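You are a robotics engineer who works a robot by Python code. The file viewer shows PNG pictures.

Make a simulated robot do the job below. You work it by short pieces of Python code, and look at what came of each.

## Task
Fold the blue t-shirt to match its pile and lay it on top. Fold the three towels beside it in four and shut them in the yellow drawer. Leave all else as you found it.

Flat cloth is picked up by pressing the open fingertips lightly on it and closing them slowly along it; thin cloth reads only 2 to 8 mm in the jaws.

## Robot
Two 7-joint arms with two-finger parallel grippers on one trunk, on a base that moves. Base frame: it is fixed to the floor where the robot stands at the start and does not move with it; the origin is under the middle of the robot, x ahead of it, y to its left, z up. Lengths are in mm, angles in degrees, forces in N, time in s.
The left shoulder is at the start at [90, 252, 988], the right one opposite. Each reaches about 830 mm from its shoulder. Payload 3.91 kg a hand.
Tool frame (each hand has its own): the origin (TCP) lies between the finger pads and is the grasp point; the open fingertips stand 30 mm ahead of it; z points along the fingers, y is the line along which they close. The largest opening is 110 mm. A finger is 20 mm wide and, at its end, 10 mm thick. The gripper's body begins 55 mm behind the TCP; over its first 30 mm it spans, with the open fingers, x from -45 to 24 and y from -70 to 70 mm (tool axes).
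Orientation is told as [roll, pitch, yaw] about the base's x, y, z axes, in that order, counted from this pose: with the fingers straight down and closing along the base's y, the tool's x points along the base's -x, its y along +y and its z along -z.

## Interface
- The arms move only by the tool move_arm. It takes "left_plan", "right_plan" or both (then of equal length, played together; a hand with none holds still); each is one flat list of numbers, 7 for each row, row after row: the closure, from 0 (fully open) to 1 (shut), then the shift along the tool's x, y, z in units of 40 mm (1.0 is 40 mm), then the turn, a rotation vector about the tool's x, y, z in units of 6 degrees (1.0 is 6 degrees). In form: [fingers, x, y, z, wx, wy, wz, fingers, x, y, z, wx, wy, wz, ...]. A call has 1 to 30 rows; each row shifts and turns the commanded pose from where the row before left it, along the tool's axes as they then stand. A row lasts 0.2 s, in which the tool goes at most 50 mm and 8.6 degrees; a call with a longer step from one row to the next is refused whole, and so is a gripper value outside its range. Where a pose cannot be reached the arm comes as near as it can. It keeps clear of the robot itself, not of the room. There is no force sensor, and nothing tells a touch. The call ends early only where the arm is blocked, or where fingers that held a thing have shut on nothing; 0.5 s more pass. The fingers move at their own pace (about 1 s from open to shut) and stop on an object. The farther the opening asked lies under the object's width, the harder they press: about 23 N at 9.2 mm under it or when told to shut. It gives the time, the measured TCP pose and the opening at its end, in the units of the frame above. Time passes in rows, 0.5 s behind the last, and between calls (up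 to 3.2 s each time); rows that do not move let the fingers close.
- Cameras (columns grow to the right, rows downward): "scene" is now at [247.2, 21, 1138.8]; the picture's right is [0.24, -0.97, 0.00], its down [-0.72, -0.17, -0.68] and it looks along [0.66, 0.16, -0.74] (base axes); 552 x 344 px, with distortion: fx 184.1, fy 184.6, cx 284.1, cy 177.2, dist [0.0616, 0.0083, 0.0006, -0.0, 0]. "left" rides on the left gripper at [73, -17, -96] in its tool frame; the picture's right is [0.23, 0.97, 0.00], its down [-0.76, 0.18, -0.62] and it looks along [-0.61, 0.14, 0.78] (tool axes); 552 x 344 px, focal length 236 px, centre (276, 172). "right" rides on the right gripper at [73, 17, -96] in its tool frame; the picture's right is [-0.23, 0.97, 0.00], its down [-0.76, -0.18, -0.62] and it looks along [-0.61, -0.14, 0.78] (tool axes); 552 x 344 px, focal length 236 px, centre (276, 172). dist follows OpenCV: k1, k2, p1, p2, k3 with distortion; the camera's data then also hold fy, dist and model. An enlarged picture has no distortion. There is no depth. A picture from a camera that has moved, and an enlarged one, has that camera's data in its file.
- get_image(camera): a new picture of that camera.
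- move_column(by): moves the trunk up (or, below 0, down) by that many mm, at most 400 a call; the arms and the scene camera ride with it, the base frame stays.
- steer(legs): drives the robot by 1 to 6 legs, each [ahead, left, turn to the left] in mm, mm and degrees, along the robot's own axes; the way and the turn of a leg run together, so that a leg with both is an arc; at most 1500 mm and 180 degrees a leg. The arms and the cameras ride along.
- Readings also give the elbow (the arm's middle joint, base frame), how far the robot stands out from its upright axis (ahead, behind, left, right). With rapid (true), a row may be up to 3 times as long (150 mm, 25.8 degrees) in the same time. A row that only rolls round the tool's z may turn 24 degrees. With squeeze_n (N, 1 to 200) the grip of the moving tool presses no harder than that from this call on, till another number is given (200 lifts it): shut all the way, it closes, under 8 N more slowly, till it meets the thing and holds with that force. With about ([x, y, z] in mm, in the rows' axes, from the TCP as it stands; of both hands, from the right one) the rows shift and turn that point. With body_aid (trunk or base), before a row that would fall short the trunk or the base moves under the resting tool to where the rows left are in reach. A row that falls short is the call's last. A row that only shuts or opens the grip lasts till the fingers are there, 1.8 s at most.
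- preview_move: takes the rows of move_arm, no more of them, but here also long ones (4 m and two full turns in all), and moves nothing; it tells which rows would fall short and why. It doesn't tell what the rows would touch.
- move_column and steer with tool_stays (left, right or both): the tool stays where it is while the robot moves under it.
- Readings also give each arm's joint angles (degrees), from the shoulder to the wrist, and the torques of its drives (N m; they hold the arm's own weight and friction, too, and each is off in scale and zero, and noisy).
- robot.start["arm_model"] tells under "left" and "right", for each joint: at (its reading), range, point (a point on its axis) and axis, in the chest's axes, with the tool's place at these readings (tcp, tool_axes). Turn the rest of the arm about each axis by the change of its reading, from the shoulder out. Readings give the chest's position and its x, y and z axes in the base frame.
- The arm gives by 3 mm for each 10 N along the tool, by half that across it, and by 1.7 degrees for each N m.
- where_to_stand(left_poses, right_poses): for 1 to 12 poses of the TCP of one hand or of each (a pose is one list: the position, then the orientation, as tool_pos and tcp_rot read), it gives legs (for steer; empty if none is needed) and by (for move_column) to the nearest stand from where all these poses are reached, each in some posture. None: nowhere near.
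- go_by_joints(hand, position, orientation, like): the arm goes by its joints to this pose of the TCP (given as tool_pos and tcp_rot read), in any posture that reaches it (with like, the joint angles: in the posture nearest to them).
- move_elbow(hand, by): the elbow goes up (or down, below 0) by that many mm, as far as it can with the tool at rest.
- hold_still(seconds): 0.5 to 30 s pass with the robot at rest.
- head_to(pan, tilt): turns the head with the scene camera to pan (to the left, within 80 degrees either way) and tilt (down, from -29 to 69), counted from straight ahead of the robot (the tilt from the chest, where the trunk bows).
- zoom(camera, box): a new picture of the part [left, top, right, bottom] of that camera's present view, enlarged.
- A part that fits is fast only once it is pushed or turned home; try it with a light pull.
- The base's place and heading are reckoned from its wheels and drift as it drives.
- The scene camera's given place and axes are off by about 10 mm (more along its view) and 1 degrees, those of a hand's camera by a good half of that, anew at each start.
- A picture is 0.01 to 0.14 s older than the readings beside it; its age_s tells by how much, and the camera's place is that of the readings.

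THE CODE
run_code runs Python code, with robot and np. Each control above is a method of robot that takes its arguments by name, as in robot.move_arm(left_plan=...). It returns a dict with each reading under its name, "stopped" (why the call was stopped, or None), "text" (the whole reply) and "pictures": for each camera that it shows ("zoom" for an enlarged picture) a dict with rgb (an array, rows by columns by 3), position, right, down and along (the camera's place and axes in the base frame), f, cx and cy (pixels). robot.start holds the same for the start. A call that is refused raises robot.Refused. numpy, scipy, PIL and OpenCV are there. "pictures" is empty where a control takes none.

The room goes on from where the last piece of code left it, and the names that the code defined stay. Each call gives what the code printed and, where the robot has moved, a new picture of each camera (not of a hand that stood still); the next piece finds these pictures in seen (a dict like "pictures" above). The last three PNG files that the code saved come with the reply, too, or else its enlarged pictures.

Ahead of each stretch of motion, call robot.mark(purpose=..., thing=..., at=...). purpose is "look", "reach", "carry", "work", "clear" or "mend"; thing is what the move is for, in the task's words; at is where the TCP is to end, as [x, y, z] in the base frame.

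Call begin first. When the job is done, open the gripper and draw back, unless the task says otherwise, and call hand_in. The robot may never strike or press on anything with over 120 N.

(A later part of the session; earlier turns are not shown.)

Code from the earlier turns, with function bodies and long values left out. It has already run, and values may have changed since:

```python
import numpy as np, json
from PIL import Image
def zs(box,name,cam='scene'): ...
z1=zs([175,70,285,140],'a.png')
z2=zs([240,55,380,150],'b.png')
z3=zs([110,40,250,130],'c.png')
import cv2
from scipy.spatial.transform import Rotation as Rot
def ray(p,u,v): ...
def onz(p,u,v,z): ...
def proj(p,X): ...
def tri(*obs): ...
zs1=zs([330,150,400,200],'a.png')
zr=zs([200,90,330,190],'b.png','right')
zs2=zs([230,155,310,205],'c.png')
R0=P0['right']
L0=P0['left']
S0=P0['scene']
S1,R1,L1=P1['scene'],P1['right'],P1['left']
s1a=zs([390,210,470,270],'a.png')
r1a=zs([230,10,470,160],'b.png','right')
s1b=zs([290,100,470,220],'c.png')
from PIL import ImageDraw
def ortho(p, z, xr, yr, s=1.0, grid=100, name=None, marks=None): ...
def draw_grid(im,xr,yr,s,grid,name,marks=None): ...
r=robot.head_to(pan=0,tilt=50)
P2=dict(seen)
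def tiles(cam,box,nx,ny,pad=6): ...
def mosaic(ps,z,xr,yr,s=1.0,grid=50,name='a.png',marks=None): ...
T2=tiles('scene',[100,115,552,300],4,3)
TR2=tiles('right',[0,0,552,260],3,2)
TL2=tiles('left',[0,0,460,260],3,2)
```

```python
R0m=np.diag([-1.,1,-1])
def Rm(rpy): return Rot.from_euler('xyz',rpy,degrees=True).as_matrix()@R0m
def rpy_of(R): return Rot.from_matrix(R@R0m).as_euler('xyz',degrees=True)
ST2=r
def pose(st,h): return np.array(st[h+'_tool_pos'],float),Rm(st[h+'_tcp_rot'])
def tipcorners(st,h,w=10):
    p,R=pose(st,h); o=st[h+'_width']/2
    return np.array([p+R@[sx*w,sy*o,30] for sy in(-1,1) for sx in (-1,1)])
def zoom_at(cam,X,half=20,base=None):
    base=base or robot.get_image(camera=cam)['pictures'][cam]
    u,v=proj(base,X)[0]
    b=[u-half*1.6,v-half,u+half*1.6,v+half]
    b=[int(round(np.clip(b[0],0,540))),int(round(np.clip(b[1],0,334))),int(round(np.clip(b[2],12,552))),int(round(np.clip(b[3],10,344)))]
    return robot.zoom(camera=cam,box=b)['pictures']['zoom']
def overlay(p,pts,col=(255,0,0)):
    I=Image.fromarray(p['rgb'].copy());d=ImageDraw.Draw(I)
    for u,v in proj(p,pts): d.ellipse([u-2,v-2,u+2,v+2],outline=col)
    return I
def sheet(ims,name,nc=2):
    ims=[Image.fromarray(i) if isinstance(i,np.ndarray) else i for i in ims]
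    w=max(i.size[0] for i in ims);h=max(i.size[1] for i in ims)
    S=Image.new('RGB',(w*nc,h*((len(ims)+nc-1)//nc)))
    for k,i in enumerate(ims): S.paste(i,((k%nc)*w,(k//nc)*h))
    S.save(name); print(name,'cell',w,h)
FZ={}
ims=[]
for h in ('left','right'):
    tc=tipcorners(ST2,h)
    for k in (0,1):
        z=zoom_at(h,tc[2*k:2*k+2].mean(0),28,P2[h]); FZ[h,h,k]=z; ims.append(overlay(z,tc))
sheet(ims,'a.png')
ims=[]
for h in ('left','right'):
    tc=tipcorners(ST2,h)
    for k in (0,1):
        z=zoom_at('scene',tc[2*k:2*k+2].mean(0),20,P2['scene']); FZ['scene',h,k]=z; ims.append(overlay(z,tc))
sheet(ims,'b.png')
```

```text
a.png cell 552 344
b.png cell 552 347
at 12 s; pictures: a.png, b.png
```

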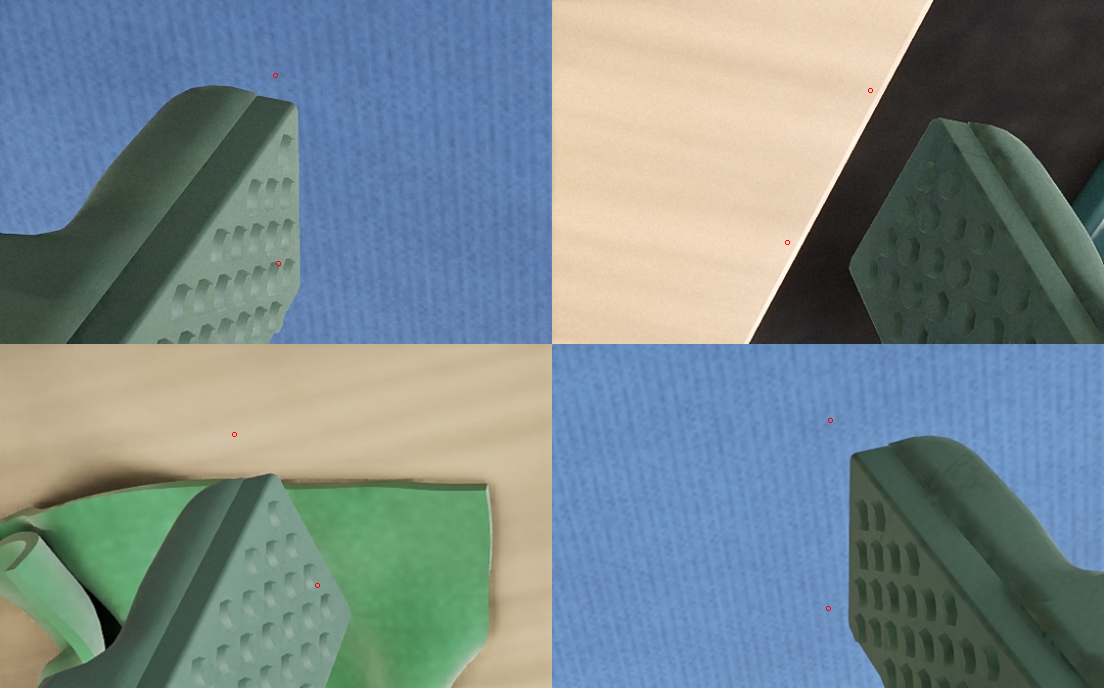

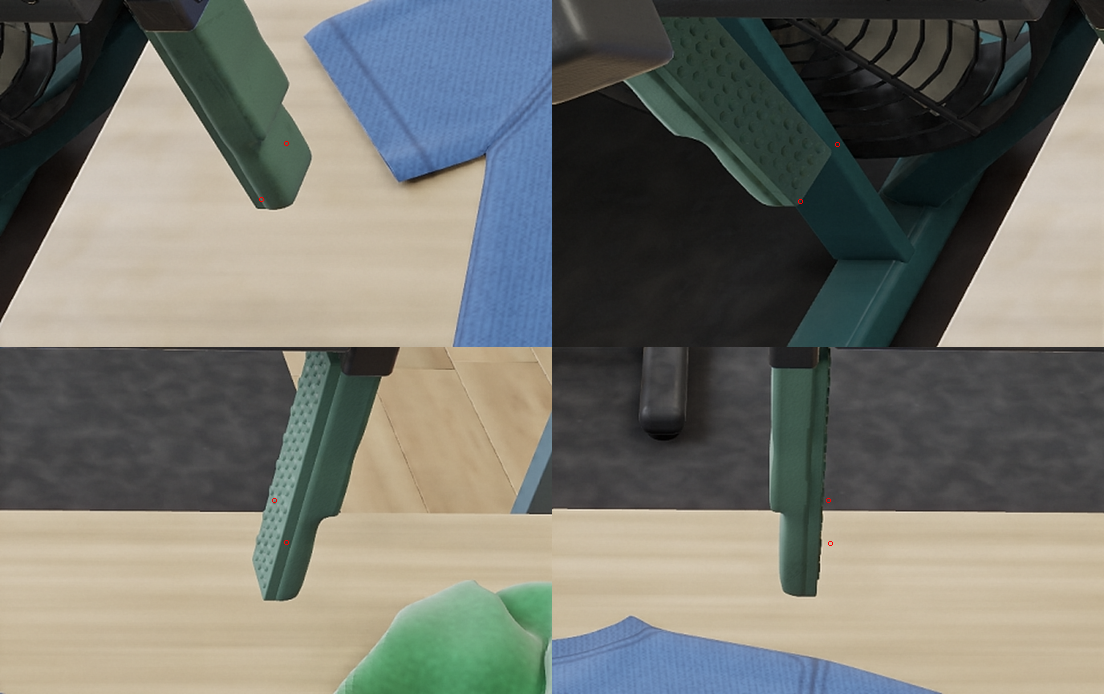

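```python
from scipy.optimize import least_squares
def camR(p):
    M=np.stack([p['right'],p['down'],p['along']],1).astype(float)
    U,_,Vt=np.linalg.svd(M); return U@Vt
def dir_px(p,u,v): o,d=ray(p,u,v); return camR(p).T@d
def dir_pt(p,Q): d=np.array(Q,float)-p['position']; return camR(p).T@(d/np.linalg.norm(d))
OBS=[] # cam, p, dir, pointname or fixed xyz, stand, sigma(mm), 
def add_m(cam,p,s,top,left,pts,stand,z=800):
    for n,(u,v) in pts.items(): OBS.append((cam,p,dir_pt(p,[top-v/s,left-u/s,z]),n,stand,1.5))
add_m('scene',P2['scene'],.9,1350,1150,dict(hemL=(227,568),hemR=(546,552),apL=(213,313),apR=(535,297),slL=(180,322),slR=(567,306),stL=(121,239),stR=(615,219),neckL=(314,122),neckR=(414,119),tFL=(65,8),tNL=(38,613),tFR=(1153,77),green=(650,281),orFL=(931,390),pink=(912,183)),2)
add_m('right',P2['right'],1.1,1350,1100,dict(apL=(207,365),apR=(609,339),slL=(167,383),slR=(651,352),stR=(713,239),neckR=(456,119),green=(757,317)),2)
add_m('left',P2['left'],1.1,1350,1150,dict(apL=(259,378),apR=(661,351),slL=(221,395),slR=(704,363),stL=(146,294)),2)
def add_p(cam,p,u,v,n,stand,sig=1.5): OBS.append((cam,p,dir_px(p,u,v),n,stand,sig))
add_p('scene',zs1,359,207,'tNR',1);add_p('scene',s1a,286,255,'tNR',1);add_p('right',zr,166,250,'tNR',1);add_p('right',r1a,43,194,'tNR',1)
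add_p('scene',z2,262,188,'orFL',1);add_p('scene',s1b,307,181,'orFL',1);add_p('right',R1,383,204,'orFL',1,3)
add_p('scene',z2,275,101,'pink',1);add_p('scene',s1b,341,111,'pink',1)
add_p('scene',z3,484,145,'stR',1,2);add_p('scene',s1b,161,55,'stR',1,2);add_p('scene',s1b,161,77,'green',1,2)
add_p('scene',z3,361,98,'neckR',1,2);add_p('scene',z3,283,93,'neckL',1,2);add_p('scene',z3,171,53,'tFL',1,2)
add_p('left',L1,511,238,'hemL',1,3);add_p('left',L1,361,221,'hemR',1,3)
add_p('right',r1a,330,103,'hR',1);add_p('right',R0,428,92,'hR',1,2);add_p('scene',zs2,392,177,'hR',1,2)
add_p('right',r1a,485,71,'hL',1);add_p('right',R0,536,72,'hL',1,2);add_p('scene',zs2,148,124,'hL',1,2);add_p('left',L0,200,202,'hL',1,2);add_p('left',L1,226,129,'hL',1,2)
tl=tipcorners(ST2,'left');tr_=tipcorners(ST2,'right')
for key,u,v,X,sg in [(('left','left',0),298,104,tl[1],.6),(('left','left',0),300,288,tl[0],.6),(('left','left',1),383,118,tl[3],.6),(('left','left',1),297,268,tl[2],.6),
   (('right','right',0),275,129,tr_[1],.6),(('right','right',0),351,276,tr_[0],.6),(('right','right',1),299,111,tr_[3],.6),(('right','right',1),297,281,tr_[2],.6),
   (('scene','left',0),256,207,tl[1],4),(('scene','left',1),243,205,tl[3],4),(('scene','left',1),279,154,tl[2],4),
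   (('scene','right',0),264,253,tr_[1],4),(('scene','right',0),252,213,tr_[0],4),(('scene','right',1),264,248,tr_[3],4)]:
    add_p(key[0],FZ[key],u,v,X,2,sg)
ZOFF=dict(hemL=3,hemR=3,apL=3,apR=3,slL=3,slR=3,stL=3,stR=3,neckL=3,neckR=3,tFL=0,tNL=0,tFR=0,tNR=0,green=3,orFL=3)
def solve_ba(OBS,verbose=True,ztab_prior=None):
    names=sorted({o[3] for o in OBS if isinstance(o[3],str)})
    init={}
    for cam,p,d,n,st,sg in OBS:
        if isinstance(n,str):
            dd=camR(p)@d; init[n]=p['position']+dd*((710 if n in('hL','hR') else 800)-p['position'][2])/dd[2]
    cams=['scene','left','right']
    x0=np.concatenate([np.zeros(18),[800],np.zeros(3),np.concatenate([init[n] for n in names])])
    def res(x):
        out=[];pts={n:x[22+3*i:25+3*i] for i,n in enumerate(names)}
        for cam,p,d,n,st,sg in OBS:
            c=x[6*cams.index(cam):][:6];R=camR(p)
            o=p['position']+R@c[3:];dd=R@Rot.from_rotvec(np.radians(c[:3])).as_matrix()@d
            X=pts[n] if isinstance(n,str) else n
            if st==1:
                Rz=Rot.from_euler('z',x[21],degrees=True).as_matrix();o=Rz@o+[x[19],x[20],0];dd=Rz@dd
            v=X-o;out+=list((v-dd*(v@dd))/sg)
        for i,(a,b) in enumerate([(1,10),(.6,6),(.6,6)]): out+=list(x[6*i:6*i+3]/a)+list(x[6*i+3:6*i+6]/b)
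        out+=[x[19]/15,x[20]/15,x[21]/1.]
        for n in names:
            if n in ZOFF: out.append((pts[n][2]-x[18]-ZOFF[n])/1.5)
        if ztab_prior: out.append((x[18]-ztab_prior[0])/ztab_prior[1])
        return np.array(out)
    s=least_squares(res,x0,loss='soft_l1',f_scale=2)
    x=s.x
    if verbose:
        print('cost',s.cost,'ztab',x[18],'odo',x[19:22])
        for i,c in enumerate(cams): print(c,x[6*i:6*i+6])
        for i,n in enumerate(names): print(n,x[22+3*i:25+3*i])
        rr=res(x)
        print([ (o[0],o[3] if isinstance(o[3],str) else 'tip',round(np.linalg.norm(rr[3*i:3*i+3])*o[5],1)) for i,o in enumerate(OBS)])
        print('sd z',np.sqrt(np.linalg.inv(s.jac.T@s.jac)[18,18]))
    return {c:x[6*i:6*i+6] for i,c in enumerate(cams)},x[18],{n:x[22+3*i:25+3*i] for i,n in enumerate(names)}
CAL,ZT,PTS=solve_ba(OBS)
```

```text
cost 23.453281397569874 ztab 796.253040656274 odo [-10.79   0.11  -0.69]
scene [  0.19   0.59  -0.65   1.41  -6.21 -12.74]
left [-1.54 -0.28  0.24 -3.64 -6.99  4.92]
right [ 0.46 -0.16  0.22 -2.64 -1.84 -1.73]
apL [1012.62  910.25  798.99]
apR [1035.11  544.18  798.78]
green [1053.99  410.79  799.45]
hL [621.42 208.73 714.21]
hR [614.07  87.74 717.22]
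hemL [719.91 893.39 799.26]
hemR [741.34 529.72 798.57]
neckL [1229.19  796.41  799.18]
neckR [1235.76  682.    798.97]
orFL [933.05  84.23 800.21]
pink [1175.13  103.11  797.  ]
slL [997.39 945.63 800.05]
slR [1023.52  506.67  799.23]
stL [1092.29 1013.14  799.36]
stR [1125.05  450.71  799.45]
tFL [1358.16 1079.52  795.8 ]
tFR [1307.74 -186.18  796.25]
tNL [ 668.84 1107.1   796.25]
tNR [ 602.76 -149.96  796.29]
[('scene', 'hemL', np.float64(0.5)), ('scene', 'hemR', np.float64(0.5)), ('scene', 'apL', np.float64(1.9)), ('scene', 'apR', np.float64(1.1)), ('scene', 'slL', np.float64(1.1)), ('scene', 'slR', np.float64(0.5)), ('scene', 'stL', np.float64(0.4)), ('scene', 'stR', np.float64(0.6)), ('scene', 'neckL', np.float64(0.5)), ('scene', 'neckR', np.float64(0.4)), ('scene', 'tFL', np.float64(0.3)), ('scene', 'tNL', np.float64(0.0)), ('scene', 'tFR', np.float64(0.0)), ('scene', 'green', np.float64(0.3)), ('scene', 'orFL', np.float64(1.0)), ('scene', 'pink', np.float64(0.7)), ('right', 'apL', np.float64(1.0)), ('right', 'apR', np.float64(0.4)), ('right', 'slL', np.float64(0.6)), ('right', 'slR', np.float64(0.5)), ('right', 'stR', np.float64(0.8)), ('right', 'neckR', np.float64(1.1)), ('right', 'green', np.float64(0.2)), ('left', 'apL', np.float64(0.6)), ('left', 'apR', np.float64(0.7)), ('left', 'slL', np.float64(1.1)), ('left', 'slR', np.float64(0.3)), ('left', 'stL', np.float64(0.4)), ('scene', 'tNR', np.float64(0.9)), ('scene', 'tNR', np.float64(0.5)), ('right', 'tNR', np.float64(1.4)), ('right', 'tNR', np.float64(0.9)), ('scene', 'orFL', np.float64(0.1)), ('scene', 'orFL', np.float64(1.3)), ('right', 'orFL', np.float64(5.3)), ('scene', 'pink', np.float64(0.4)), ('scene', 'pink', np.float64(1.1)), ('scene', 'stR', np.float64(1.0)), ('scene', 'stR', np.float64(2.0)), ('scene',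 'green', np.float64(0.4)), ('scene', 'neckR', np.float64(2.0)), ('scene', 'neckL', np.float64(1.1)), ('scene', 'tFL', np.float64(1.2)), ('left', 'hemL', np.float64(2.1)), ('left', 'hemR', np.float64(3.9)), ('right', 'hR', np.float64(0.7)), ('right', 'hR', np.float64(1.3)), ('scene', 'hR', np.float64(0.5)), ('right', 'hL', np.float64(0.5)), ('right', 'hL', np.float64(1.6)), ('scene', 'hL', np.float64(0.4)), ('left', 'hL', np.float64(1.8)), ('left', 'hL', np.float64(0.4)), ('left', 'tip', np.float64(0.2)), ('left', 'tip', np.float64(0.4)), ('left', 'tip', np.float64(0.4)), ('left', 'tip', np.float64(0.5)), ('right', 'tip', np.float64(0.6)), ('right', 'tip', np.float64(0.5)), ('right', 'tip', np.float64(0.2)), ('right', 'tip', np.float64(1.4)), ('scene', 'tip', np.float64(2.8)), ('scene', 'tip', np.float64(3.2)), ('scene', 'tip', np.float64(2.4)), ('scene', 'tip', np.float64(4.5)), ('scene', 'tip', np.float64(5.1)), ('scene', 'tip', np.float64(4.0))]
sd z 2.2038819654204524
at 12 s; pictures: none, as the robot has not moved
```

```python
def fix(p,cam,stand1=False):
    c=CAL[cam];R=camR(p);q=dict(p)
    o=p['position']+R@c[3:];R2=R@Rot.from_rotvec(np.radians(c[:3])).as_matrix()
    if stand1:
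        Rz=Rot.from_euler('z',-.69,degrees=True).as_matrix();o=Rz@o+[-10.8,.1,0];R2=Rz@R2
    q['position']=o;q['right'],q['down'],q['along']=R2.T;q['raw']={k:v for k,v in p.items() if k!='rgb'};return q
def zc(cam,box,name=None):
    z=fix(robot.zoom(camera=cam,box=[int(round(b)) for b in box])['pictures']['zoom'],cam)
    if name: Image.fromarray(z['rgb']).save(name)
    return z
def ftiles(cam,box,nx,ny): return [fix(p,cam) for p in tiles(cam,box,nx,ny)]
pa=zc('scene',[315,168,430,245]);pb=zc('right',[0,0,240,150]);pc=zc('right',[150,20,250,120]);pd=zc('scene',[315,175,375,245])
sheet([pa['rgb'],pb['rgb'],pc['rgb'],pd['rgb']],'a.png')
for p in (pa,pb,pc,pd): print(p['rgb'].shape)
```

```text
a.png cell 552 347
(347, 552, 3)
(344, 552, 3)
(344, 552, 3)
(347, 552, 3)
at 12 s; pictures: a.png
```

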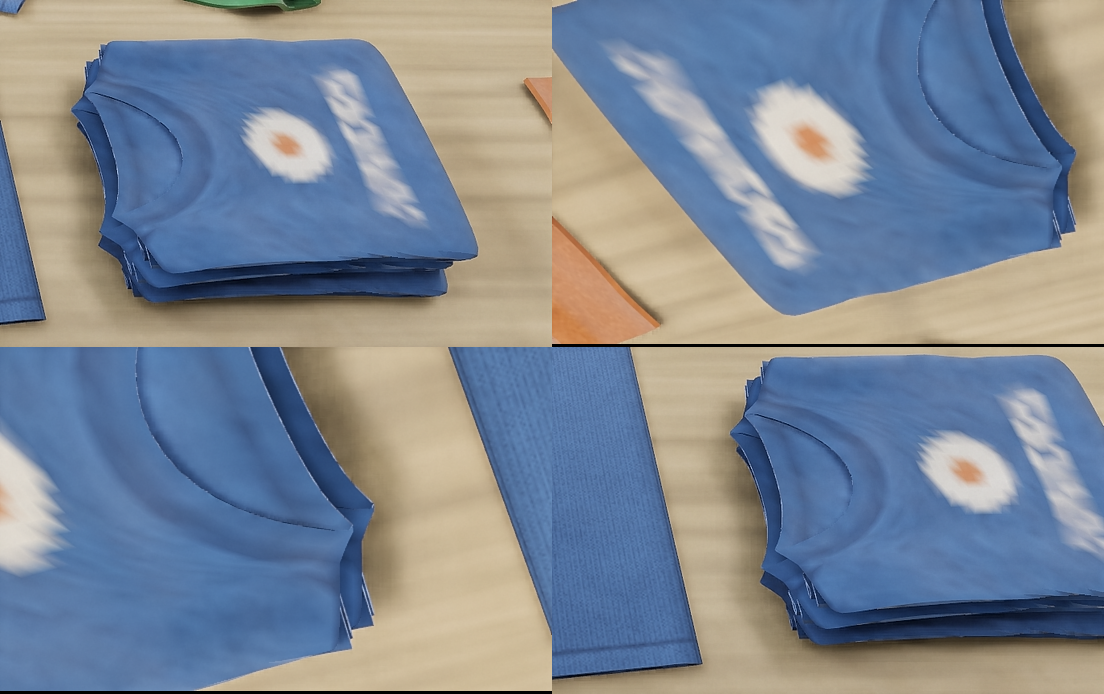

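```python
z1f=fix(z1,'scene',True)
print('logo',tri((pa,287,144),(pb,812-552,142)), tri((pa,287,144),(pb,812-552,142),(z1f,283,134)))
print('neck far',tri((pa,85,92),(pb,1061-552,169)), tri((pa,85,92),(pb,1061-552,169),(z1f,152,88)))
print('far shoulder',tri((pa,106,42),(pb,1053-552,246)))
print('fold far',tri((pa,369,42),(pb,789-552,314)))
print('fold near',tri((pa,477,257),(z1f,362,214)))
print('near shoulder',tri((pa,163,271),(z1f,66,177)))
print('bottom near fold',tri((pa,446,294),(z1f,362,284)))
T2f=[fix(p,'scene') for p in T2]
mosaic(T2f,858,(680,1020),(150,550),2.5,50,'a.png');
```

```text
logo (array([840.4, 343.9, 854.6]), [0.2, 0.2]) (array([840.7, 342.4, 850.9]), [1.7, 1.1, 2.2])
neck far (array([900.1, 478.2, 844.3]), [0.1, 0.1]) (array([898.9, 479.2, 845.3]), [0.6, 1.2, 1.7])
far shoulder (array([943.1, 453.9, 852.3]), [0.1, 0.1])
fold far (array([935.7, 241.1, 851.7]), [0.5, 0.5])
fold near (array([748.4, 247.9, 850.2]), [2.0, 2.0])
near shoulder (array([748.2, 459. , 848. ]), [1.9, 1.9])
bottom near fold (array([740.3, 249.6, 805.3]), [4.0, 4.0])
at 12 s; pictures: a.png
```

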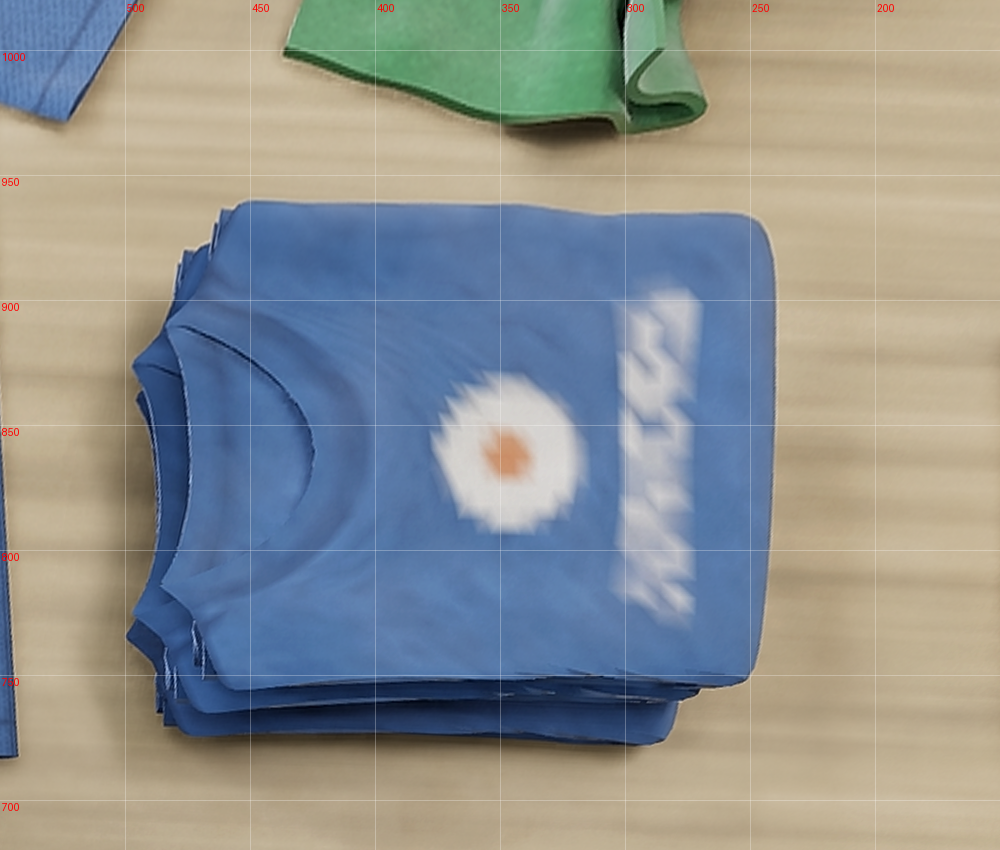

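```python
robot.mark(purpose='reach',thing='blue t-shirt',at=[901,564,959])
r=robot.move_column(by=-150)
r=robot.head_to(pan=0,tilt=66)
print(r['text'])
```

```text
clock: 15.9
left_tool_pos: [819.1, 928.0, 891.3]
left_tcp_rot: [-0.5, 0.6, -2.9]
left_width: 110.0
left_joint angles: [96.7, 53.3, -47.5, 118.2, -94.4, 114.9, -121.8]
left_joint torques: [14.73, 3.7, 4.62, 0.65, 0.06, 0.0, 0.06]
left_elbow: [659.1, 1158.9, 954.0]
right_tool_pos: [901.1, 563.7, 959.6]
right_tcp_rot: [-0.1, -0.2, -3.3]
right_width: 110.0
right_joint angles: [125.7, 18.2, -72.5, 83.2, -90.6, 108.1, -114.5]
right_joint torques: [17.75, 0.28, 7.01, 0.07, -0.13, -0.15, 0.08]
right_elbow: [738.0, 320.1, 1053.8]
trunk travel left (down, up): [-296.0, 218.0]
robot x, y, heading: [348.0, 668.1, -3.0]
stands out: [600.0, 320.0, 590.0, 400.0]
chest position: [414.2, 665.3, 1046.0]
chest axes: [[0.8296, -0.0432, -0.5567], [0.052, 0.9986, 0.0], [0.5559, -0.0289, 0.8307]]
head pan, tilt: [0.1, 66.1]
at 16 s; pictures: scene, right, left
```

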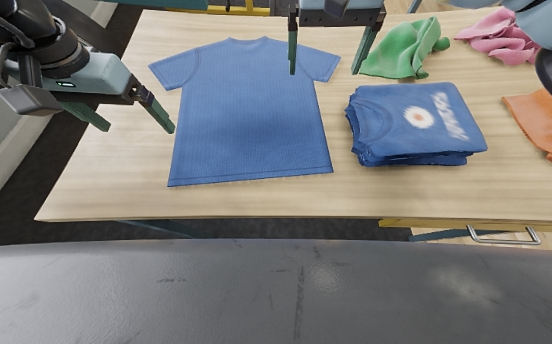

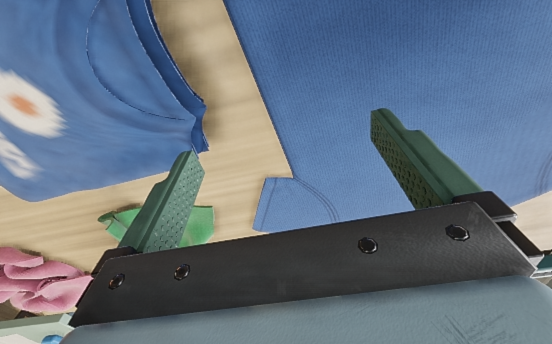

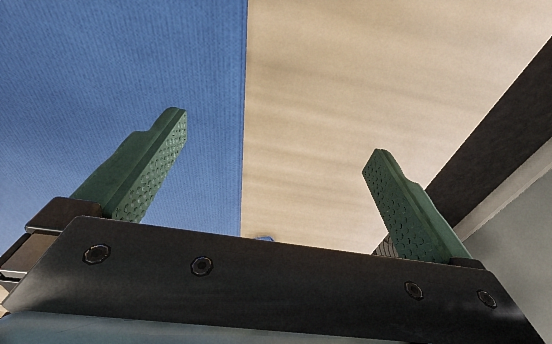

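```python
t0=r['clock']
robot.mark(purpose='reach',thing='blue t-shirt',at=[1012,588,960])
r=robot.steer(legs=[[110,35,0]])
print(r['text'], r['clock']-t0)
ST=r
```

```text
clock: 17.4
left_tool_pos: [932.7, 957.4, 891.0]
left_tcp_rot: [-0.5, 0.7, -2.9]
left_width: 110.0
left_joint angles: [96.7, 53.3, -47.5, 118.2, -94.4, 114.9, -121.8]
left_joint torques: [14.79, 3.72, 4.6, 0.57, 0.08, 0.0, 0.02]
left_elbow: [772.1, 1188.0, 954.1]
right_tool_pos: [1014.7, 593.2, 959.3]
right_tcp_rot: [-0.1, -0.2, -3.3]
right_width: 110.0
right_joint angles: [125.6, 18.2, -72.5, 83.2, -90.6, 108.1, -114.5]
right_joint torques: [18.45, -0.12, 7.96, -0.6, -0.17, -0.03, 0.1]
right_elbow: [850.9, 349.1, 1054.1]
trunk travel left (down, up): [-296.0, 218.0]
robot x, y, heading: [462.9, 698.6, -2.8]
stands out: [600.0, 320.0, 590.0, 400.0]
chest position: [527.8, 694.7, 1046.0]
chest axes: [[0.8293, -0.0431, -0.5571], [0.0518, 0.9987, -0.0001], [0.5564, -0.0288, 0.8304]]
head pan, tilt: [0.1, 66.1] 1.4999999999999982
at 17 s; pictures: scene, right, left
```

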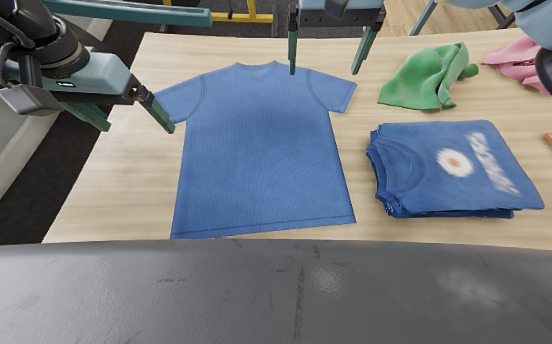

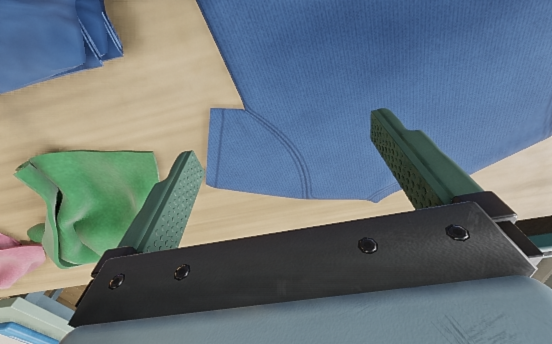

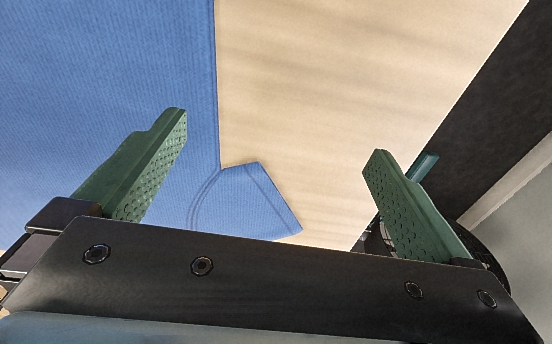

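```python
AM=robot.start['arm_model']
def fk(h,q,full=False):
    m=AM[h];T=np.eye(4);pts=[];axs=[]
    for i in range(7):
        a=np.array(m['axis'][i]);a=a/np.linalg.norm(a);p=np.array(m['point'][i])
        pts.append(T[:3,:3]@p+T[:3,3]);axs.append(T[:3,:3]@a)
        R=Rot.from_rotvec(a*np.radians(q[i]-m['at'][i])).as_matrix()
        M=np.eye(4);M[:3,:3]=R;M[:3,3]=p-R@p;T=T@M
    P=T[:3,:3]@m['tcp']+T[:3,3];R=T[:3,:3]@np.array(m['tool_axes']).T
    return (P,R,np.array(pts),np.array(axs)) if full else (P,R)
def chest_of(st): return np.array(st['chest position']),np.array(st['chest axes']).T
def chest_at(bx,by,hd,z):
    pitch=np.interp(z,[999.5,1046,1195.3,1263],[36.4,33.8,21.2,14]);x=np.interp(z,[999.5,1046,1195.3,1263],[74.2,66,30.3,10])
    Rz=Rot.from_euler('z',hd,degrees=True).as_matrix()
    return np.array([bx,by,0])+Rz@[x,0,z],Rz@Rot.from_euler('y',pitch,degrees=True).as_matrix()
def ik(h,P,R,ch,q0,w0=0.02):
    c,C=ch;Pc=C.T@(np.array(P)-c);Rc=C.T@R;rg=np.array(AM[h]['range'])
    def res(q):
        p,r=fk(h,q);return np.concatenate([p-Pc,np.degrees(Rot.from_matrix(r@Rc.T).as_rotvec())*3,(q-q0)*w0])
    s=least_squares(res,np.clip(q0,rg[:,0]+2.1,rg[:,1]-2.1),bounds=(rg[:,0]+2,rg[:,1]-2))
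    return s.x,np.linalg.norm(s.fun[:3]),np.linalg.norm(s.fun[3:6])/3,c+C@fk(h,s.x,True)[2][3]
for h in('left','right'):
    c,C=chest_of(ST);p,R=fk(h,ST[h+'_joint angles']);print(c+C@p,rpy_of(C@R),ST[h+'_tool_pos'])
T3=ftiles('scene',[120,30,552,245],4,3)
mosaic(T3,799,(680,1300),(150,1100),1.2,50,'a.png',marks=list(PTS.values()));
```

```text
[932.8  957.51 890.81] [-0.43  0.71 -2.9 ] [932.7, 957.4, 891.0]
[1014.68  592.88  959.03] [-0.04 -0.11 -3.34] [1014.7, 593.2, 959.3]
at 17 s; pictures: a.png
```

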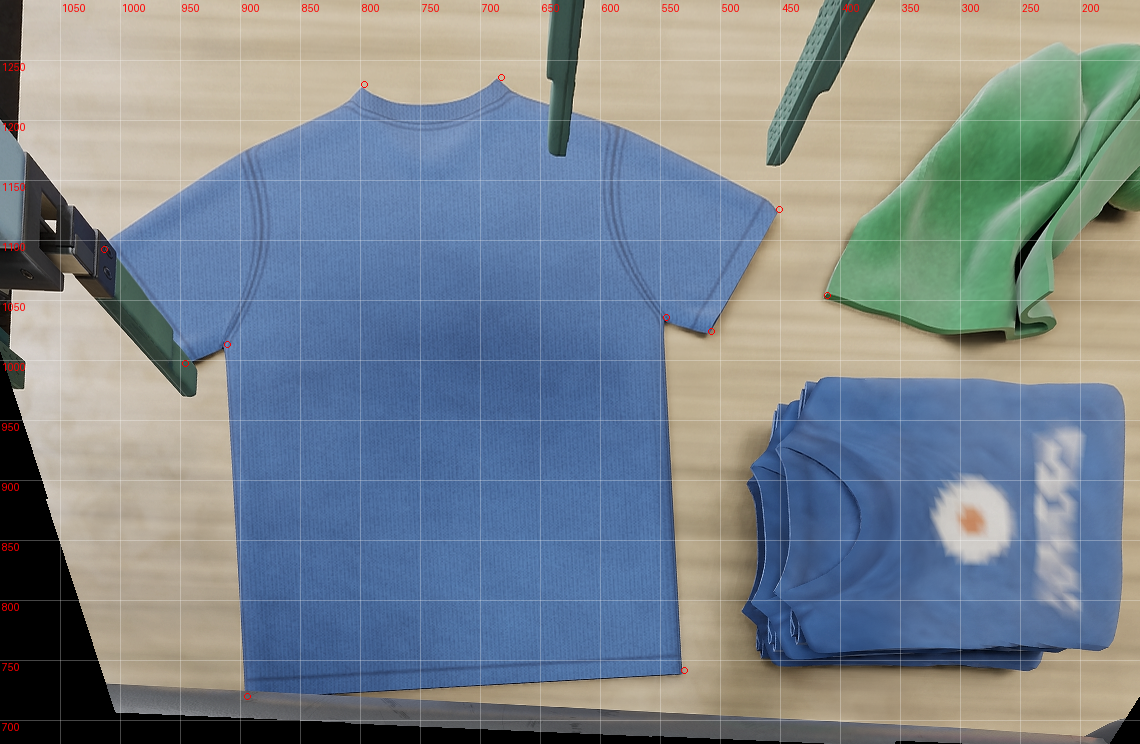

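```python
def rayc(p,st,u,v):
    o,d=ray(p,u,v);c,C=chest_of(st);return C.T@(o-c),C.T@d
S3=fix(robot.get_image(camera='scene')['pictures']['scene'],'scene')
a=rayc(fix(P2['scene'],'scene'),ST2,284,320);b=rayc(S3,ST,284,239);print(a,b)
t=np.linalg.solve(np.array([[a[1][0],-b[1][0]],[a[1][2],-b[1][2]]]),(b[0]-a[0])[[0,2]]);print(t,a[0]+t[0]*a[1])
SO=np.array([728,713.5]);SA=np.radians(3.15)
def sh(u,v,z=0): return np.array([SO[0]+u*np.cos(SA)-v*np.sin(SA),SO[1]+u*np.sin(SA)+v*np.cos(SA),z])
def tcp_from_tip(tip,R): return np.array(tip)-30*R[:,2]
qL=np.array(ST['left_joint angles']);qR=np.array(ST['right_joint angles'])
tests=[('right',sh(378,-250,798),[0,0,3]),('right',sh(378,-250,798),[0,-12,3]),('right',sh(378,70,805),[0,-25,3]),('left',sh(22,-160,798),[0,0,3]),('left',sh(22,-30,805),[-30,0,3]),
('left',sh(378,250,798),[0,0,3]),('left',sh(378,-70,805),[0,-25,3]),('right',sh(22,160,798),[0,0,3]),('right',sh(22,30,805),[30,0,3]),
('left',sh(460,80,798),[0,0,3]),('right',sh(460,-80,798),[0,0,3]),('right',sh(460,-80,798),[0,-20,3])]
for bx,zc_ in [(463,1046),(463,1120),(463,1195),(510,1195)]:
    ch=chest_at(bx,698.6,-2.9,zc_);print('--',bx,zc_)
    for h,tip,rpy in tests:
        R=Rm(rpy);q,e,er,el=ik(h,tcp_from_tip(tip,R),R,ch,qL if h=='left' else qR)
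        wr=ch[1].T@(tcp_from_tip(tip,R)-190*R[:,2]-ch[0])
        print(h,tip.round(),rpy,'err',round(e,1),round(er,1),'q',q.round(),'elb',el.round(),'wrist in chest',wr.round())
```

```text
(array([ 69.83,  -1.26, 207.56]), array([ 0.42, -0.01, -0.91])) (array([ 49.03,  -1.21, 191.68]), array([ 0.64, -0.01, -0.77]))
[101.49  99.06] [112.12  -2.73 115.32]
-- 463 1046
right [1119.  485.  798.] [0, 0, 3] err 0.0 0.0 q [ 117.   21.  -80.   58. -100.   94. -149.] elb [ 848.  337. 1003.] wrist in chest [ 514. -180.  311.]
right [1119.  485.  798.] [0, -12, 3] err 0.0 0.0 q [ 115.   29.  -80.   76. -106.   85. -140.] elb [829. 294. 995.] wrist in chest [ 479. -185.  281.]
right [1102.  804.  805.] [0, -25, 3] err 0.0 0.0 q [ 119.  -13.  -89.   55. -117.   78. -115.] elb [ 854.  532. 1010.] wrist in chest [417. 128. 229.]
left [759. 555. 798.] [0, 0, 3] err 0.0 0.0 q [  99.  -13.  -77.  104. -110.  113.  -64.] elb [845. 830. 908.] wrist in chest [ 212. -129.  108.]
left [752. 685. 805.] [-30, 0, 3] err 10.9 3.7 q [  74.   19.  -55.  142. -119.  105.  -79.] elb [ 782. 1018.  798.] wrist in chest [204. 110.  76.]
left [1092.  984.  798.] [0, 0, 3] err 0.0 0.0 q [ 103.   40.  -57.   78. -110.  104. -143.] elb [ 826. 1127.  952.] wrist in chest [471. 317. 281.]
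left [1109.  664.  805.] [0, -25, 3] err 0.0 0.0 q [ 107.    5.  -71.   76. -134.   94. -111.] elb [881. 932. 950.] wrist in chest [429. -11. 237.]
right [741. 874. 798.] [0, 0, 3] err 3.0 1.1 q [119. -21. -90.  96. -95.  91. -69.] elb [ 839.  575. 1008.] wrist in chest [184. 190.  90.]
right [748. 745. 805.] [30, 0, 3] err 0.0 0.0 q [  93.   17.  -74.  136. -115.   85.  -76.] elb [814. 357. 876.] wrist in chest [217. -49.  85.]
left [1183.  819.  798.] [0, 0, 3] err 0.1 0.0 q [ 117.    3.  -66.   25. -114.   94. -153.] elb [ 890.  917. 1009.] wrist in chest [553. 156. 337.]
right [1192.  659.  798.] [0, 0, 3] err 23.1 8.4 q [ 121.  -16.  -81.   11. -100.   81. -159.] elb [ 850.  547. 1025.] wrist in chest [567.  -3. 346.]
right [1192.  659.  798.] [0, -20, 3] err 0.0 0.0 q [ 119.   -4.  -85.   40. -110.   74. -140.] elb [ 864.  477. 1010.] wrist in chest [512. -11. 293.]
-- 463 1120
right [1119.  485.  798.] [0, 0, 3] err 0.0 0.0 q [ 106.   16.  -83.   47. -101.   85. -155.] elb [ 835.  367. 1049.] wrist in chest [ 595. -180.  195.]
right [1119.  485.  798.] [0, -12, 3] err 0.0 0.0 q [ 105.   25.  -84.   67. -108.   76. -143.] elb [ 817.  314. 1043.] wrist in chest [ 557. -185.  170.]
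right [1102.  804.  805.] [0, -25, 3] err 0.0 0.0 q [ 107.  -17.  -94.   44. -119.   69. -119.] elb [ 825.  555. 1050.] wrist in chest [489. 128. 125.]
left [759. 555. 798.] [0, 0, 3] err 0.0 0.0 q [  82.  -10.  -79.  100. -124.  111.  -74.] elb [801. 847. 926.] wrist in chest [ 273. -129.   27.]
left [752. 685. 805.] [-30, 0, 3] err 0.0 0.0 q [  60.   28.  -63.  139. -132.   90.  -87.] elb [ 725. 1072.  861.] wrist in chest [261. 110.  -4.]
left [1092.  984.  798.] [0, 0, 3] err 0.0 0.0 q [  93.   37.  -62.   70. -113.   95. -147.] elb [ 812. 1113. 1005.] wrist in chest [548. 317. 171.]
left [1109.  664.  805.] [0, -25, 3] err 0.0 0.0 q [  96.    4.  -75.   68. -138.   84. -113.] elb [855. 923. 997.] wrist in chest [502. -11. 132.]
right [741. 874. 798.] [0, 0, 3] err 0.0 0.0 q [  99.  -20.  -94.   90. -108.   93.  -75.] elb [ 808.  573. 1012.] wrist in chest [243. 190.  12.]
right [748. 745. 805.] [30, 0, 3] err 0.0 0.0 q [  81.   22.  -82.  130. -123.   76.  -85.] elb [772. 335. 925.] wrist in chest [275. -49.   3.]
left [1183.  819.  798.] [0, 0, 3] err 8.1 2.9 q [ 107.   -3.  -69.   11. -114.   81. -160.] elb [ 866.  882. 1063.] wrist in chest [636. 156. 217.]
right [1192.  659.  798.] [0, 0, 3] err 34.1 11.8 q [ 108.  -15.  -84.   11. -101.   71. -159.] elb [ 831.  544. 1063.] wrist in chest [651.  -3. 225.]
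right [1192.  659.  798.] [0, -20, 3] err 1.2 0.4 q [ 107.  -16.  -87.   11. -106.   63. -155.] elb [ 828.  551. 1055.] wrist in chest [591. -11. 178.]
-- 463 1195
right [1119.  485.  798.] [0, 0, 3] err 1.0 0.4 q [  96.    2.  -90.   17.  -94.   75. -170.] elb [ 821.  448. 1099.] wrist in chest [ 657. -180.   65.]
right [1119.  485.  798.] [0, -12, 3] err 0.0 0.0 q [  93.   19.  -88.   52. -108.   66. -149.] elb [ 804.  351. 1089.] wrist in chest [ 616. -185.   44.]
right [1102.  804.  805.] [0, -25, 3] err 7.9 2.4 q [  90.  -21.  -90.   30. -127.   59. -125.] elb [ 787.  577. 1081.] wrist in chest [544. 128.   7.]
left [759. 555. 798.] [0, 0, 3] err 0.0 0.0 q [  70.   -8.  -84.   92. -131.  101.  -81.] elb [769. 861. 977.] wrist in chest [ 318. -129.  -66.]
left [752. 685. 805.] [-30, 0, 3] err 0.0 0.0 q [  49.   31.  -67.  129. -138.   77.  -96.] elb [ 681. 1089.  929.] wrist in chest [303. 110. -96.]
left [1092.  984.  798.] [0, 0, 3] err 0.0 0.0 q [  84.   31.  -65.   56. -115.   84. -153.] elb [ 802. 1083. 1060.] wrist in chest [608. 317.  46.]
left [1109.  664.  805.] [0, -25, 3] err 0.0 0.0 q [  86.   -1.  -79.   53. -139.   72. -116.] elb [ 826.  898. 1051.] wrist in chest [558. -11.  12.]
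right [741. 874. 798.] [0, 0, 3] err 0.0 0.0 q [  86.  -20. -100.   82. -114.   86.  -81.] elb [ 778.  570. 1052.] wrist in chest [286. 190. -79.]
right [748. 745. 805.] [30, 0, 3] err 0.0 0.0 q [  71.   24.  -88.  120. -128.   66.  -92.] elb [736. 327. 983.] wrist in chest [318. -49. -91.]
left [1183.  819.  798.] [0, 0, 3] err 23.7 8.1 q [  94.   -3.  -70.   11. -114.   69. -160.] elb [ 842.  886. 1102.] wrist in chest [700. 156.  82.]
right [1192.  659.  798.] [0, 0, 3] err 51.7 16.3 q [  95.  -14.  -87.   11. -102.   60. -159.] elb [ 808.  540. 1102.] wrist in chest [716.  -3.  88.]
right [1192.  659.  798.] [0, -20, 3] err 20.1 5.6 q [  93.  -16.  -88.   11. -110.   50. -154.] elb [ 802.  547. 1092.] wrist in chest [651. -11.  49.]
-- 510 1195
right [1119.  485.  798.] [0, 0, 3] err 0.0 0.0 q [  93.   19.  -87.   53. -102.   78. -151.] elb [ 851.  349. 1089.] wrist in chest [ 613. -183.   48.]
right [1119.  485.  798.] [0, -12, 3] err 0.0 0.0 q [  92.   27.  -89.   71. -111.   68. -138.] elb [ 833.  304. 1088.] wrist in chest [ 572. -188.   27.]
right [1102.  804.  805.] [0, -25, 3] err 0.0 0.0 q [  93.  -16.  -99.   47. -124.   64. -112.] elb [ 847.  550. 1087.] wrist in chest [500. 126. -10.]
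left [759. 555. 798.] [0, 0, 3] err 0.0 0.0 q [  67.   -9.  -86.   98. -133.  104.  -75.] elb [801. 856. 963.] wrist in chest [ 274. -131.  -83.]
left [752. 685. 805.] [-30, 0, 3] err 0.0 0.0 q [  45.   31.  -70.  135. -145.   79.  -91.] elb [ 707. 1091.  918.] wrist in chest [ 259.  108. -113.]
left [1092.  984.  798.] [0, 0, 3] err 0.0 0.0 q [  79.   39.  -64.   74. -115.   86. -144.] elb [ 819. 1125. 1050.] wrist in chest [564. 314.  29.]
left [1109.  664.  805.] [0, -25, 3] err 0.0 0.0 q [  83.    4.  -79.   69. -143.   79. -108.] elb [ 868.  928. 1034.] wrist in chest [514. -13.  -5.]
right [741. 874. 798.] [0, 0, 3] err 0.0 0.0 q [  84.  -21. -102.   88. -115.   88.  -74.] elb [ 817.  576. 1044.] wrist in chest [243. 187. -96.]
right [748. 745. 805.] [30, 0, 3] err 0.0 0.0 q [  67.   24.  -90.  127. -135.   69.  -86.] elb [769. 328. 968.] wrist in chest [ 274.  -51. -108.]
left [1183.  819.  798.] [0, 0, 3] err 2.1 0.7 q [  94.   -4.  -69.   11. -115.   76. -160.] elb [ 887.  883. 1099.] wrist in chest [657. 154.  65.]
right [1192.  659.  798.] [0, 0, 3] err 28.4 9.5 q [  95.  -15.  -85.   11. -103.   67. -159.] elb [ 853.  546. 1102.] wrist in chest [672.  -5.  71.]
right [1192.  659.  798.] [0, -20, 3] err 0.0 0.0 q [  94.   -8.  -92.   29. -112.   59. -142.] elb [ 859.  506. 1088.] wrist in chest [607. -13.  32.]
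at 17 s; pictures: none, as the robot has not moved
```

```python
from scipy.interpolate import PchipInterpolator
from scipy.spatial.transform import Slerp
CMD={}
def sync(st,hs=('left','right'),grip=False):
    global ST
    ST=st
    for h in hs:
        p,R=pose(st,h); c=CMD[h][2] if (h in CMD and not grip) else 1-st[h+'_width']/110
        CMD[h]=(p,R,c)
def W(tip,rpy,w=None):
    "waypoint by fingertip centre; w = opening in mm (0 = shut)"
    R=rpy if np.shape(rpy)==(3,3) else Rm(rpy)
    return (np.array(tip,float)-30*R[:,2],R,None if w is None else float(np.clip(1-w/110,0,1)))
def tip_of(h,st=None):
    p,R=(CMD[h][:2] if st is None else pose(st,h));return p+30*R[:,2]
def interp(h,wps,ns):
    pts=[CMD[h]]
    for w in wps:
        if w is None: w=pts[-1]
        pts.append((w[0],w[1],pts[-1][2] if w[2] is None else w[2]))
    t=np.concatenate([[0],np.cumsum(ns)]);tt=np.arange(1,t[-1]+1)
    tips=np.array([p+30*R[:,2] for p,R,c in pts])
    if len(pts)>2: T=PchipInterpolator(t,tips)(tt)
    else: T=np.array([np.interp(tt,t,tips[:,k]) for k in range(3)]).T
    Rs=Slerp(t,Rot.from_matrix(np.array([p[1] for p in pts])))(tt).as_matrix()
    cs=np.interp(tt,t,[p[2] for p in pts])
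    return [(T[i]-30*Rs[i][:,2],Rs[i],cs[i]) for i in range(len(tt))]
def rows_of(start,ps):
    p,R,_=start;out=[]
    for q,Q,c in ps:
        d=R.T@(q-p);w=np.degrees(Rot.from_matrix(R.T@Q).as_rotvec())
        out.append([float(np.clip(c,0,1)),*(d/40),*(w/6)]);p,R=q,Q
    return np.array(out)
def brief(r):
    s=f"t={r.get('clock')} stopped={r.get('stopped')}"
    for h in('left','right'):
        if h+'_tool_pos' in r:
            s+=f"\n {h}: tip {tip_of(h,r).round(1)} err {(tip_of(h,r)-tip_of(h)).round(1)} rot {r[h+'_tcp_rot']} w {r[h+'_width']} elb {r[h+'_elbow']} q {np.round(r[h+'_joint angles']).astype(int)} tq {r[h+'_joint torques']}"
    print(s,'\n chest',r.get('chest position'))
def go(ns,left=None,right=None,dry=False,quiet=False,**kw):
    global ST
    P={h:interp(h,w,ns) for h,w in(('left',left),('right',right)) if w is not None}
    RW={h:rows_of(CMD[h],P[h]) for h in P}
    for h in RW:
        md=np.linalg.norm(RW[h][:,1:4],axis=1).max()*40;mw=np.linalg.norm(RW[h][:,4:],axis=1).max()*6
        if dry: print(h,'max step',round(md,1),round(mw,1))
        if not kw.get('rapid') and not dry: assert md<=50 and (mw<=8.6),(h,md,mw)
    n=sum(ns)
    if dry:
        k=max(1,int(np.ceil(n/30)));idx=list(range(k-1,n,k))
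        if idx[-1]!=n-1: idx.append(n-1)
        r=robot.preview_move(**{h+'_plan':rows_of(CMD[h],[P[h][i] for i in idx[-30:]]).ravel().tolist() for h in P});print(r['text']);return P
    for i in range(0,n,30):
        r=robot.move_arm(**{h+'_plan':RW[h][i:i+30].ravel().tolist() for h in RW},**kw)
        j=min(n,i+30)-1
        for h in P: CMD[h]=P[h][j]
        ST=r
        if r['stopped']:
            print('STOPPED',r['text']);break
    if not quiet: brief(r)
    return r
robot.mark(purpose='reach',thing='blue t-shirt',at=list(sh(378,-250,828)))
r=robot.move_column(by=80);sync(r,grip=True);brief(r)
YAW=3.15
args=dict(ns=[7,6],left=[W(sh(90,30,900),[0,0,1],70),W(sh(22,-160,825),[0,0,YAW],36)],right=[W(sh(355,-210,890),[0,0,1],70),W(sh(378,-250,825),[0,0,YAW],36)])
go(**args,dry=True);
```

```text
t=19.0 stopped=None
 left: tip [932.4 958.1 940. ] err [0. 0. 0.] rot [-0.4, 0.8, -2.9] w 110.0 elb [766.0, 1183.9, 1033.0] q [  93   52  -48  115  -95  115 -123] tq [15.79, 2.86, 4.84, 1.19, 0.12, 0.08, 0.08]
 right: tip [1014.7  593.3 1007.9] err [0. 0. 0.] rot [-0.2, 0.0, -3.3] w 110.0 elb [840.8, 357.1, 1133.9] q [ 121   17  -73   79  -91  108 -117] tq [18.83, -0.92, 7.62, 0.22, -0.05, 0.02, 0.03] 
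 chest [514.2, 695.4, 1122.2]
left max step 37.2 0.6
right max step 27.3 0.6
every row is in reach
at 19 s; pictures: scene, right, left
```

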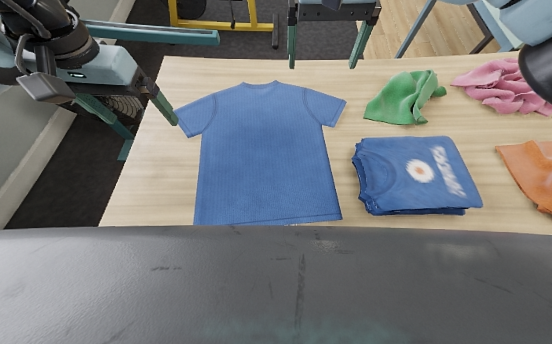

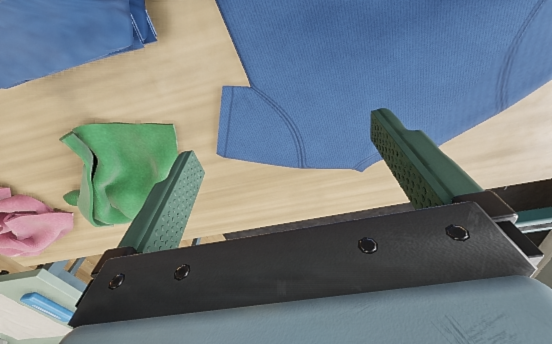

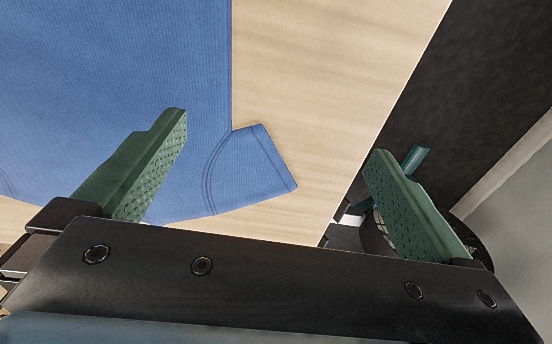

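```python
P3=dict(seen);ST3=ST
r=go(**args)
```

```text
t=22.0 stopped=None
 left: tip [759.1 553.9 826.1] err [ 0.3 -1.1  1.1] rot [0.1, 0.0, 2.9] w 36.2 elb [855.0, 846.9, 1035.0] q [ 106   -9  -91  102 -103   93  -64] tq [14.45, -2.78, 5.28, 1.45, -0.01, -0.08, 0.04]
 right: tip [1119.3  485.   826.9] err [0.1 0.4 1.9] rot [0.2, 0.0, 2.9] w 36.2 elb [838.9, 357.0, 1067.0] q [ 111   17  -85   50  -97   87 -153] tq [20.21, 0.52, 6.03, 0.58, -0.17, -0.17, 0.17] 
 chest [514.5, 695.4, 1120.2]
at 22 s; pictures: scene, right, left
```

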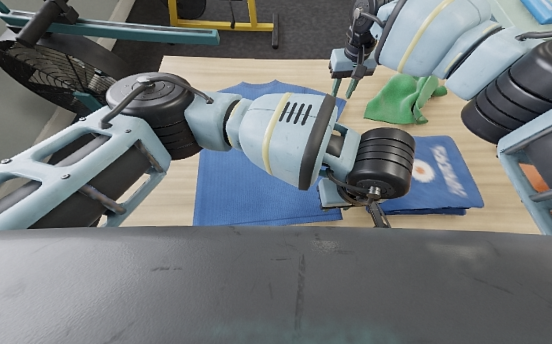

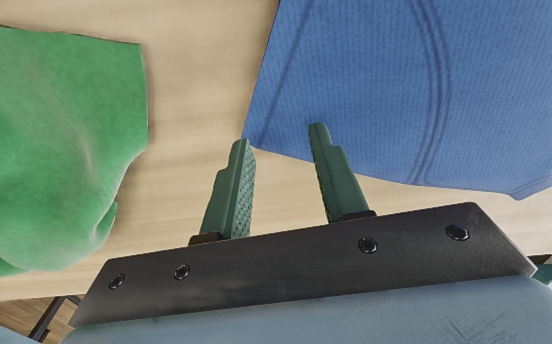

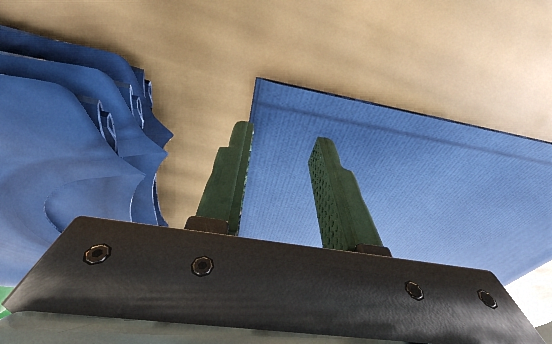

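```python
def hp(h): return fix(robot.get_image(camera=h)['pictures'][h],h)
def footprint(h,tip,R,w):
    return np.array([np.array(tip)+R@[sx*10,sy*(w/2+d),0] for sy in(-1,1) for d in (0,10) for sx in(-1,1)])
za=zc('right',[200,70,360,170]);zb=zc('left',[210,55,370,155])
ims=[overlay(za,footprint('right',sh(378,-250,799),CMD['right'][1],36)),overlay(zb,footprint('left',sh(22,-160,799),CMD['left'][1],36))]
R3=fix(P3['right'],'right');R4=hp('right');L4=hp('left')
ims+= [zc('right',[100,10,200,72])['rgb'],zc('left',[230,60,290,98])['rgb']]
sheet(ims,'a.png')
print(tri((R3,217,156),(R4,241,139)),tri((R3,176,124),(R4,142,43)))
print(onz(L4,256,77,799))
```

```text
a.png cell 552 344
(array([1115.1,  460.5,  820.4]), [1.1, 1.1]) (array([1052.9,  418.9,  805.6]), [0.2, 0.2])
[734.81 530.76 799.  ]
at 22 s; pictures: a.png
```

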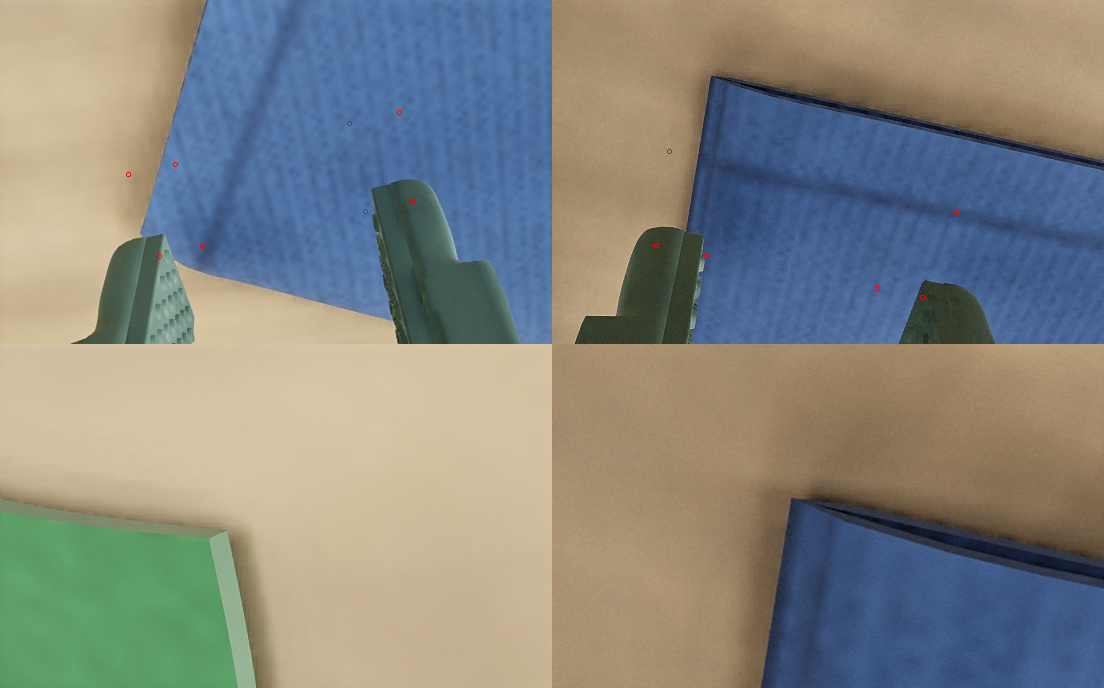

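```python
TR4=ftiles('right',[0,0,552,240],4,2)
T3b=mosaic(T3,799,(1000,1280),(380,760),2.0,50,None)
a=mosaic(TR4,799,(1000,1280),(380,760),2.0,50,None)
b=ortho(R3,799,(1000,1280),(380,760),2.0)
ims=[]
for im in (T3b,a,b):
    draw_grid(im,(1000,1280),(380,760),2.0,50,'t.png');ims.append(Image.open('t.png').copy())
import os;os.remove('t.png')
sheet(ims,'a.png')
```

```text
a.png cell 760 560
at 22 s; pictures: a.png
```

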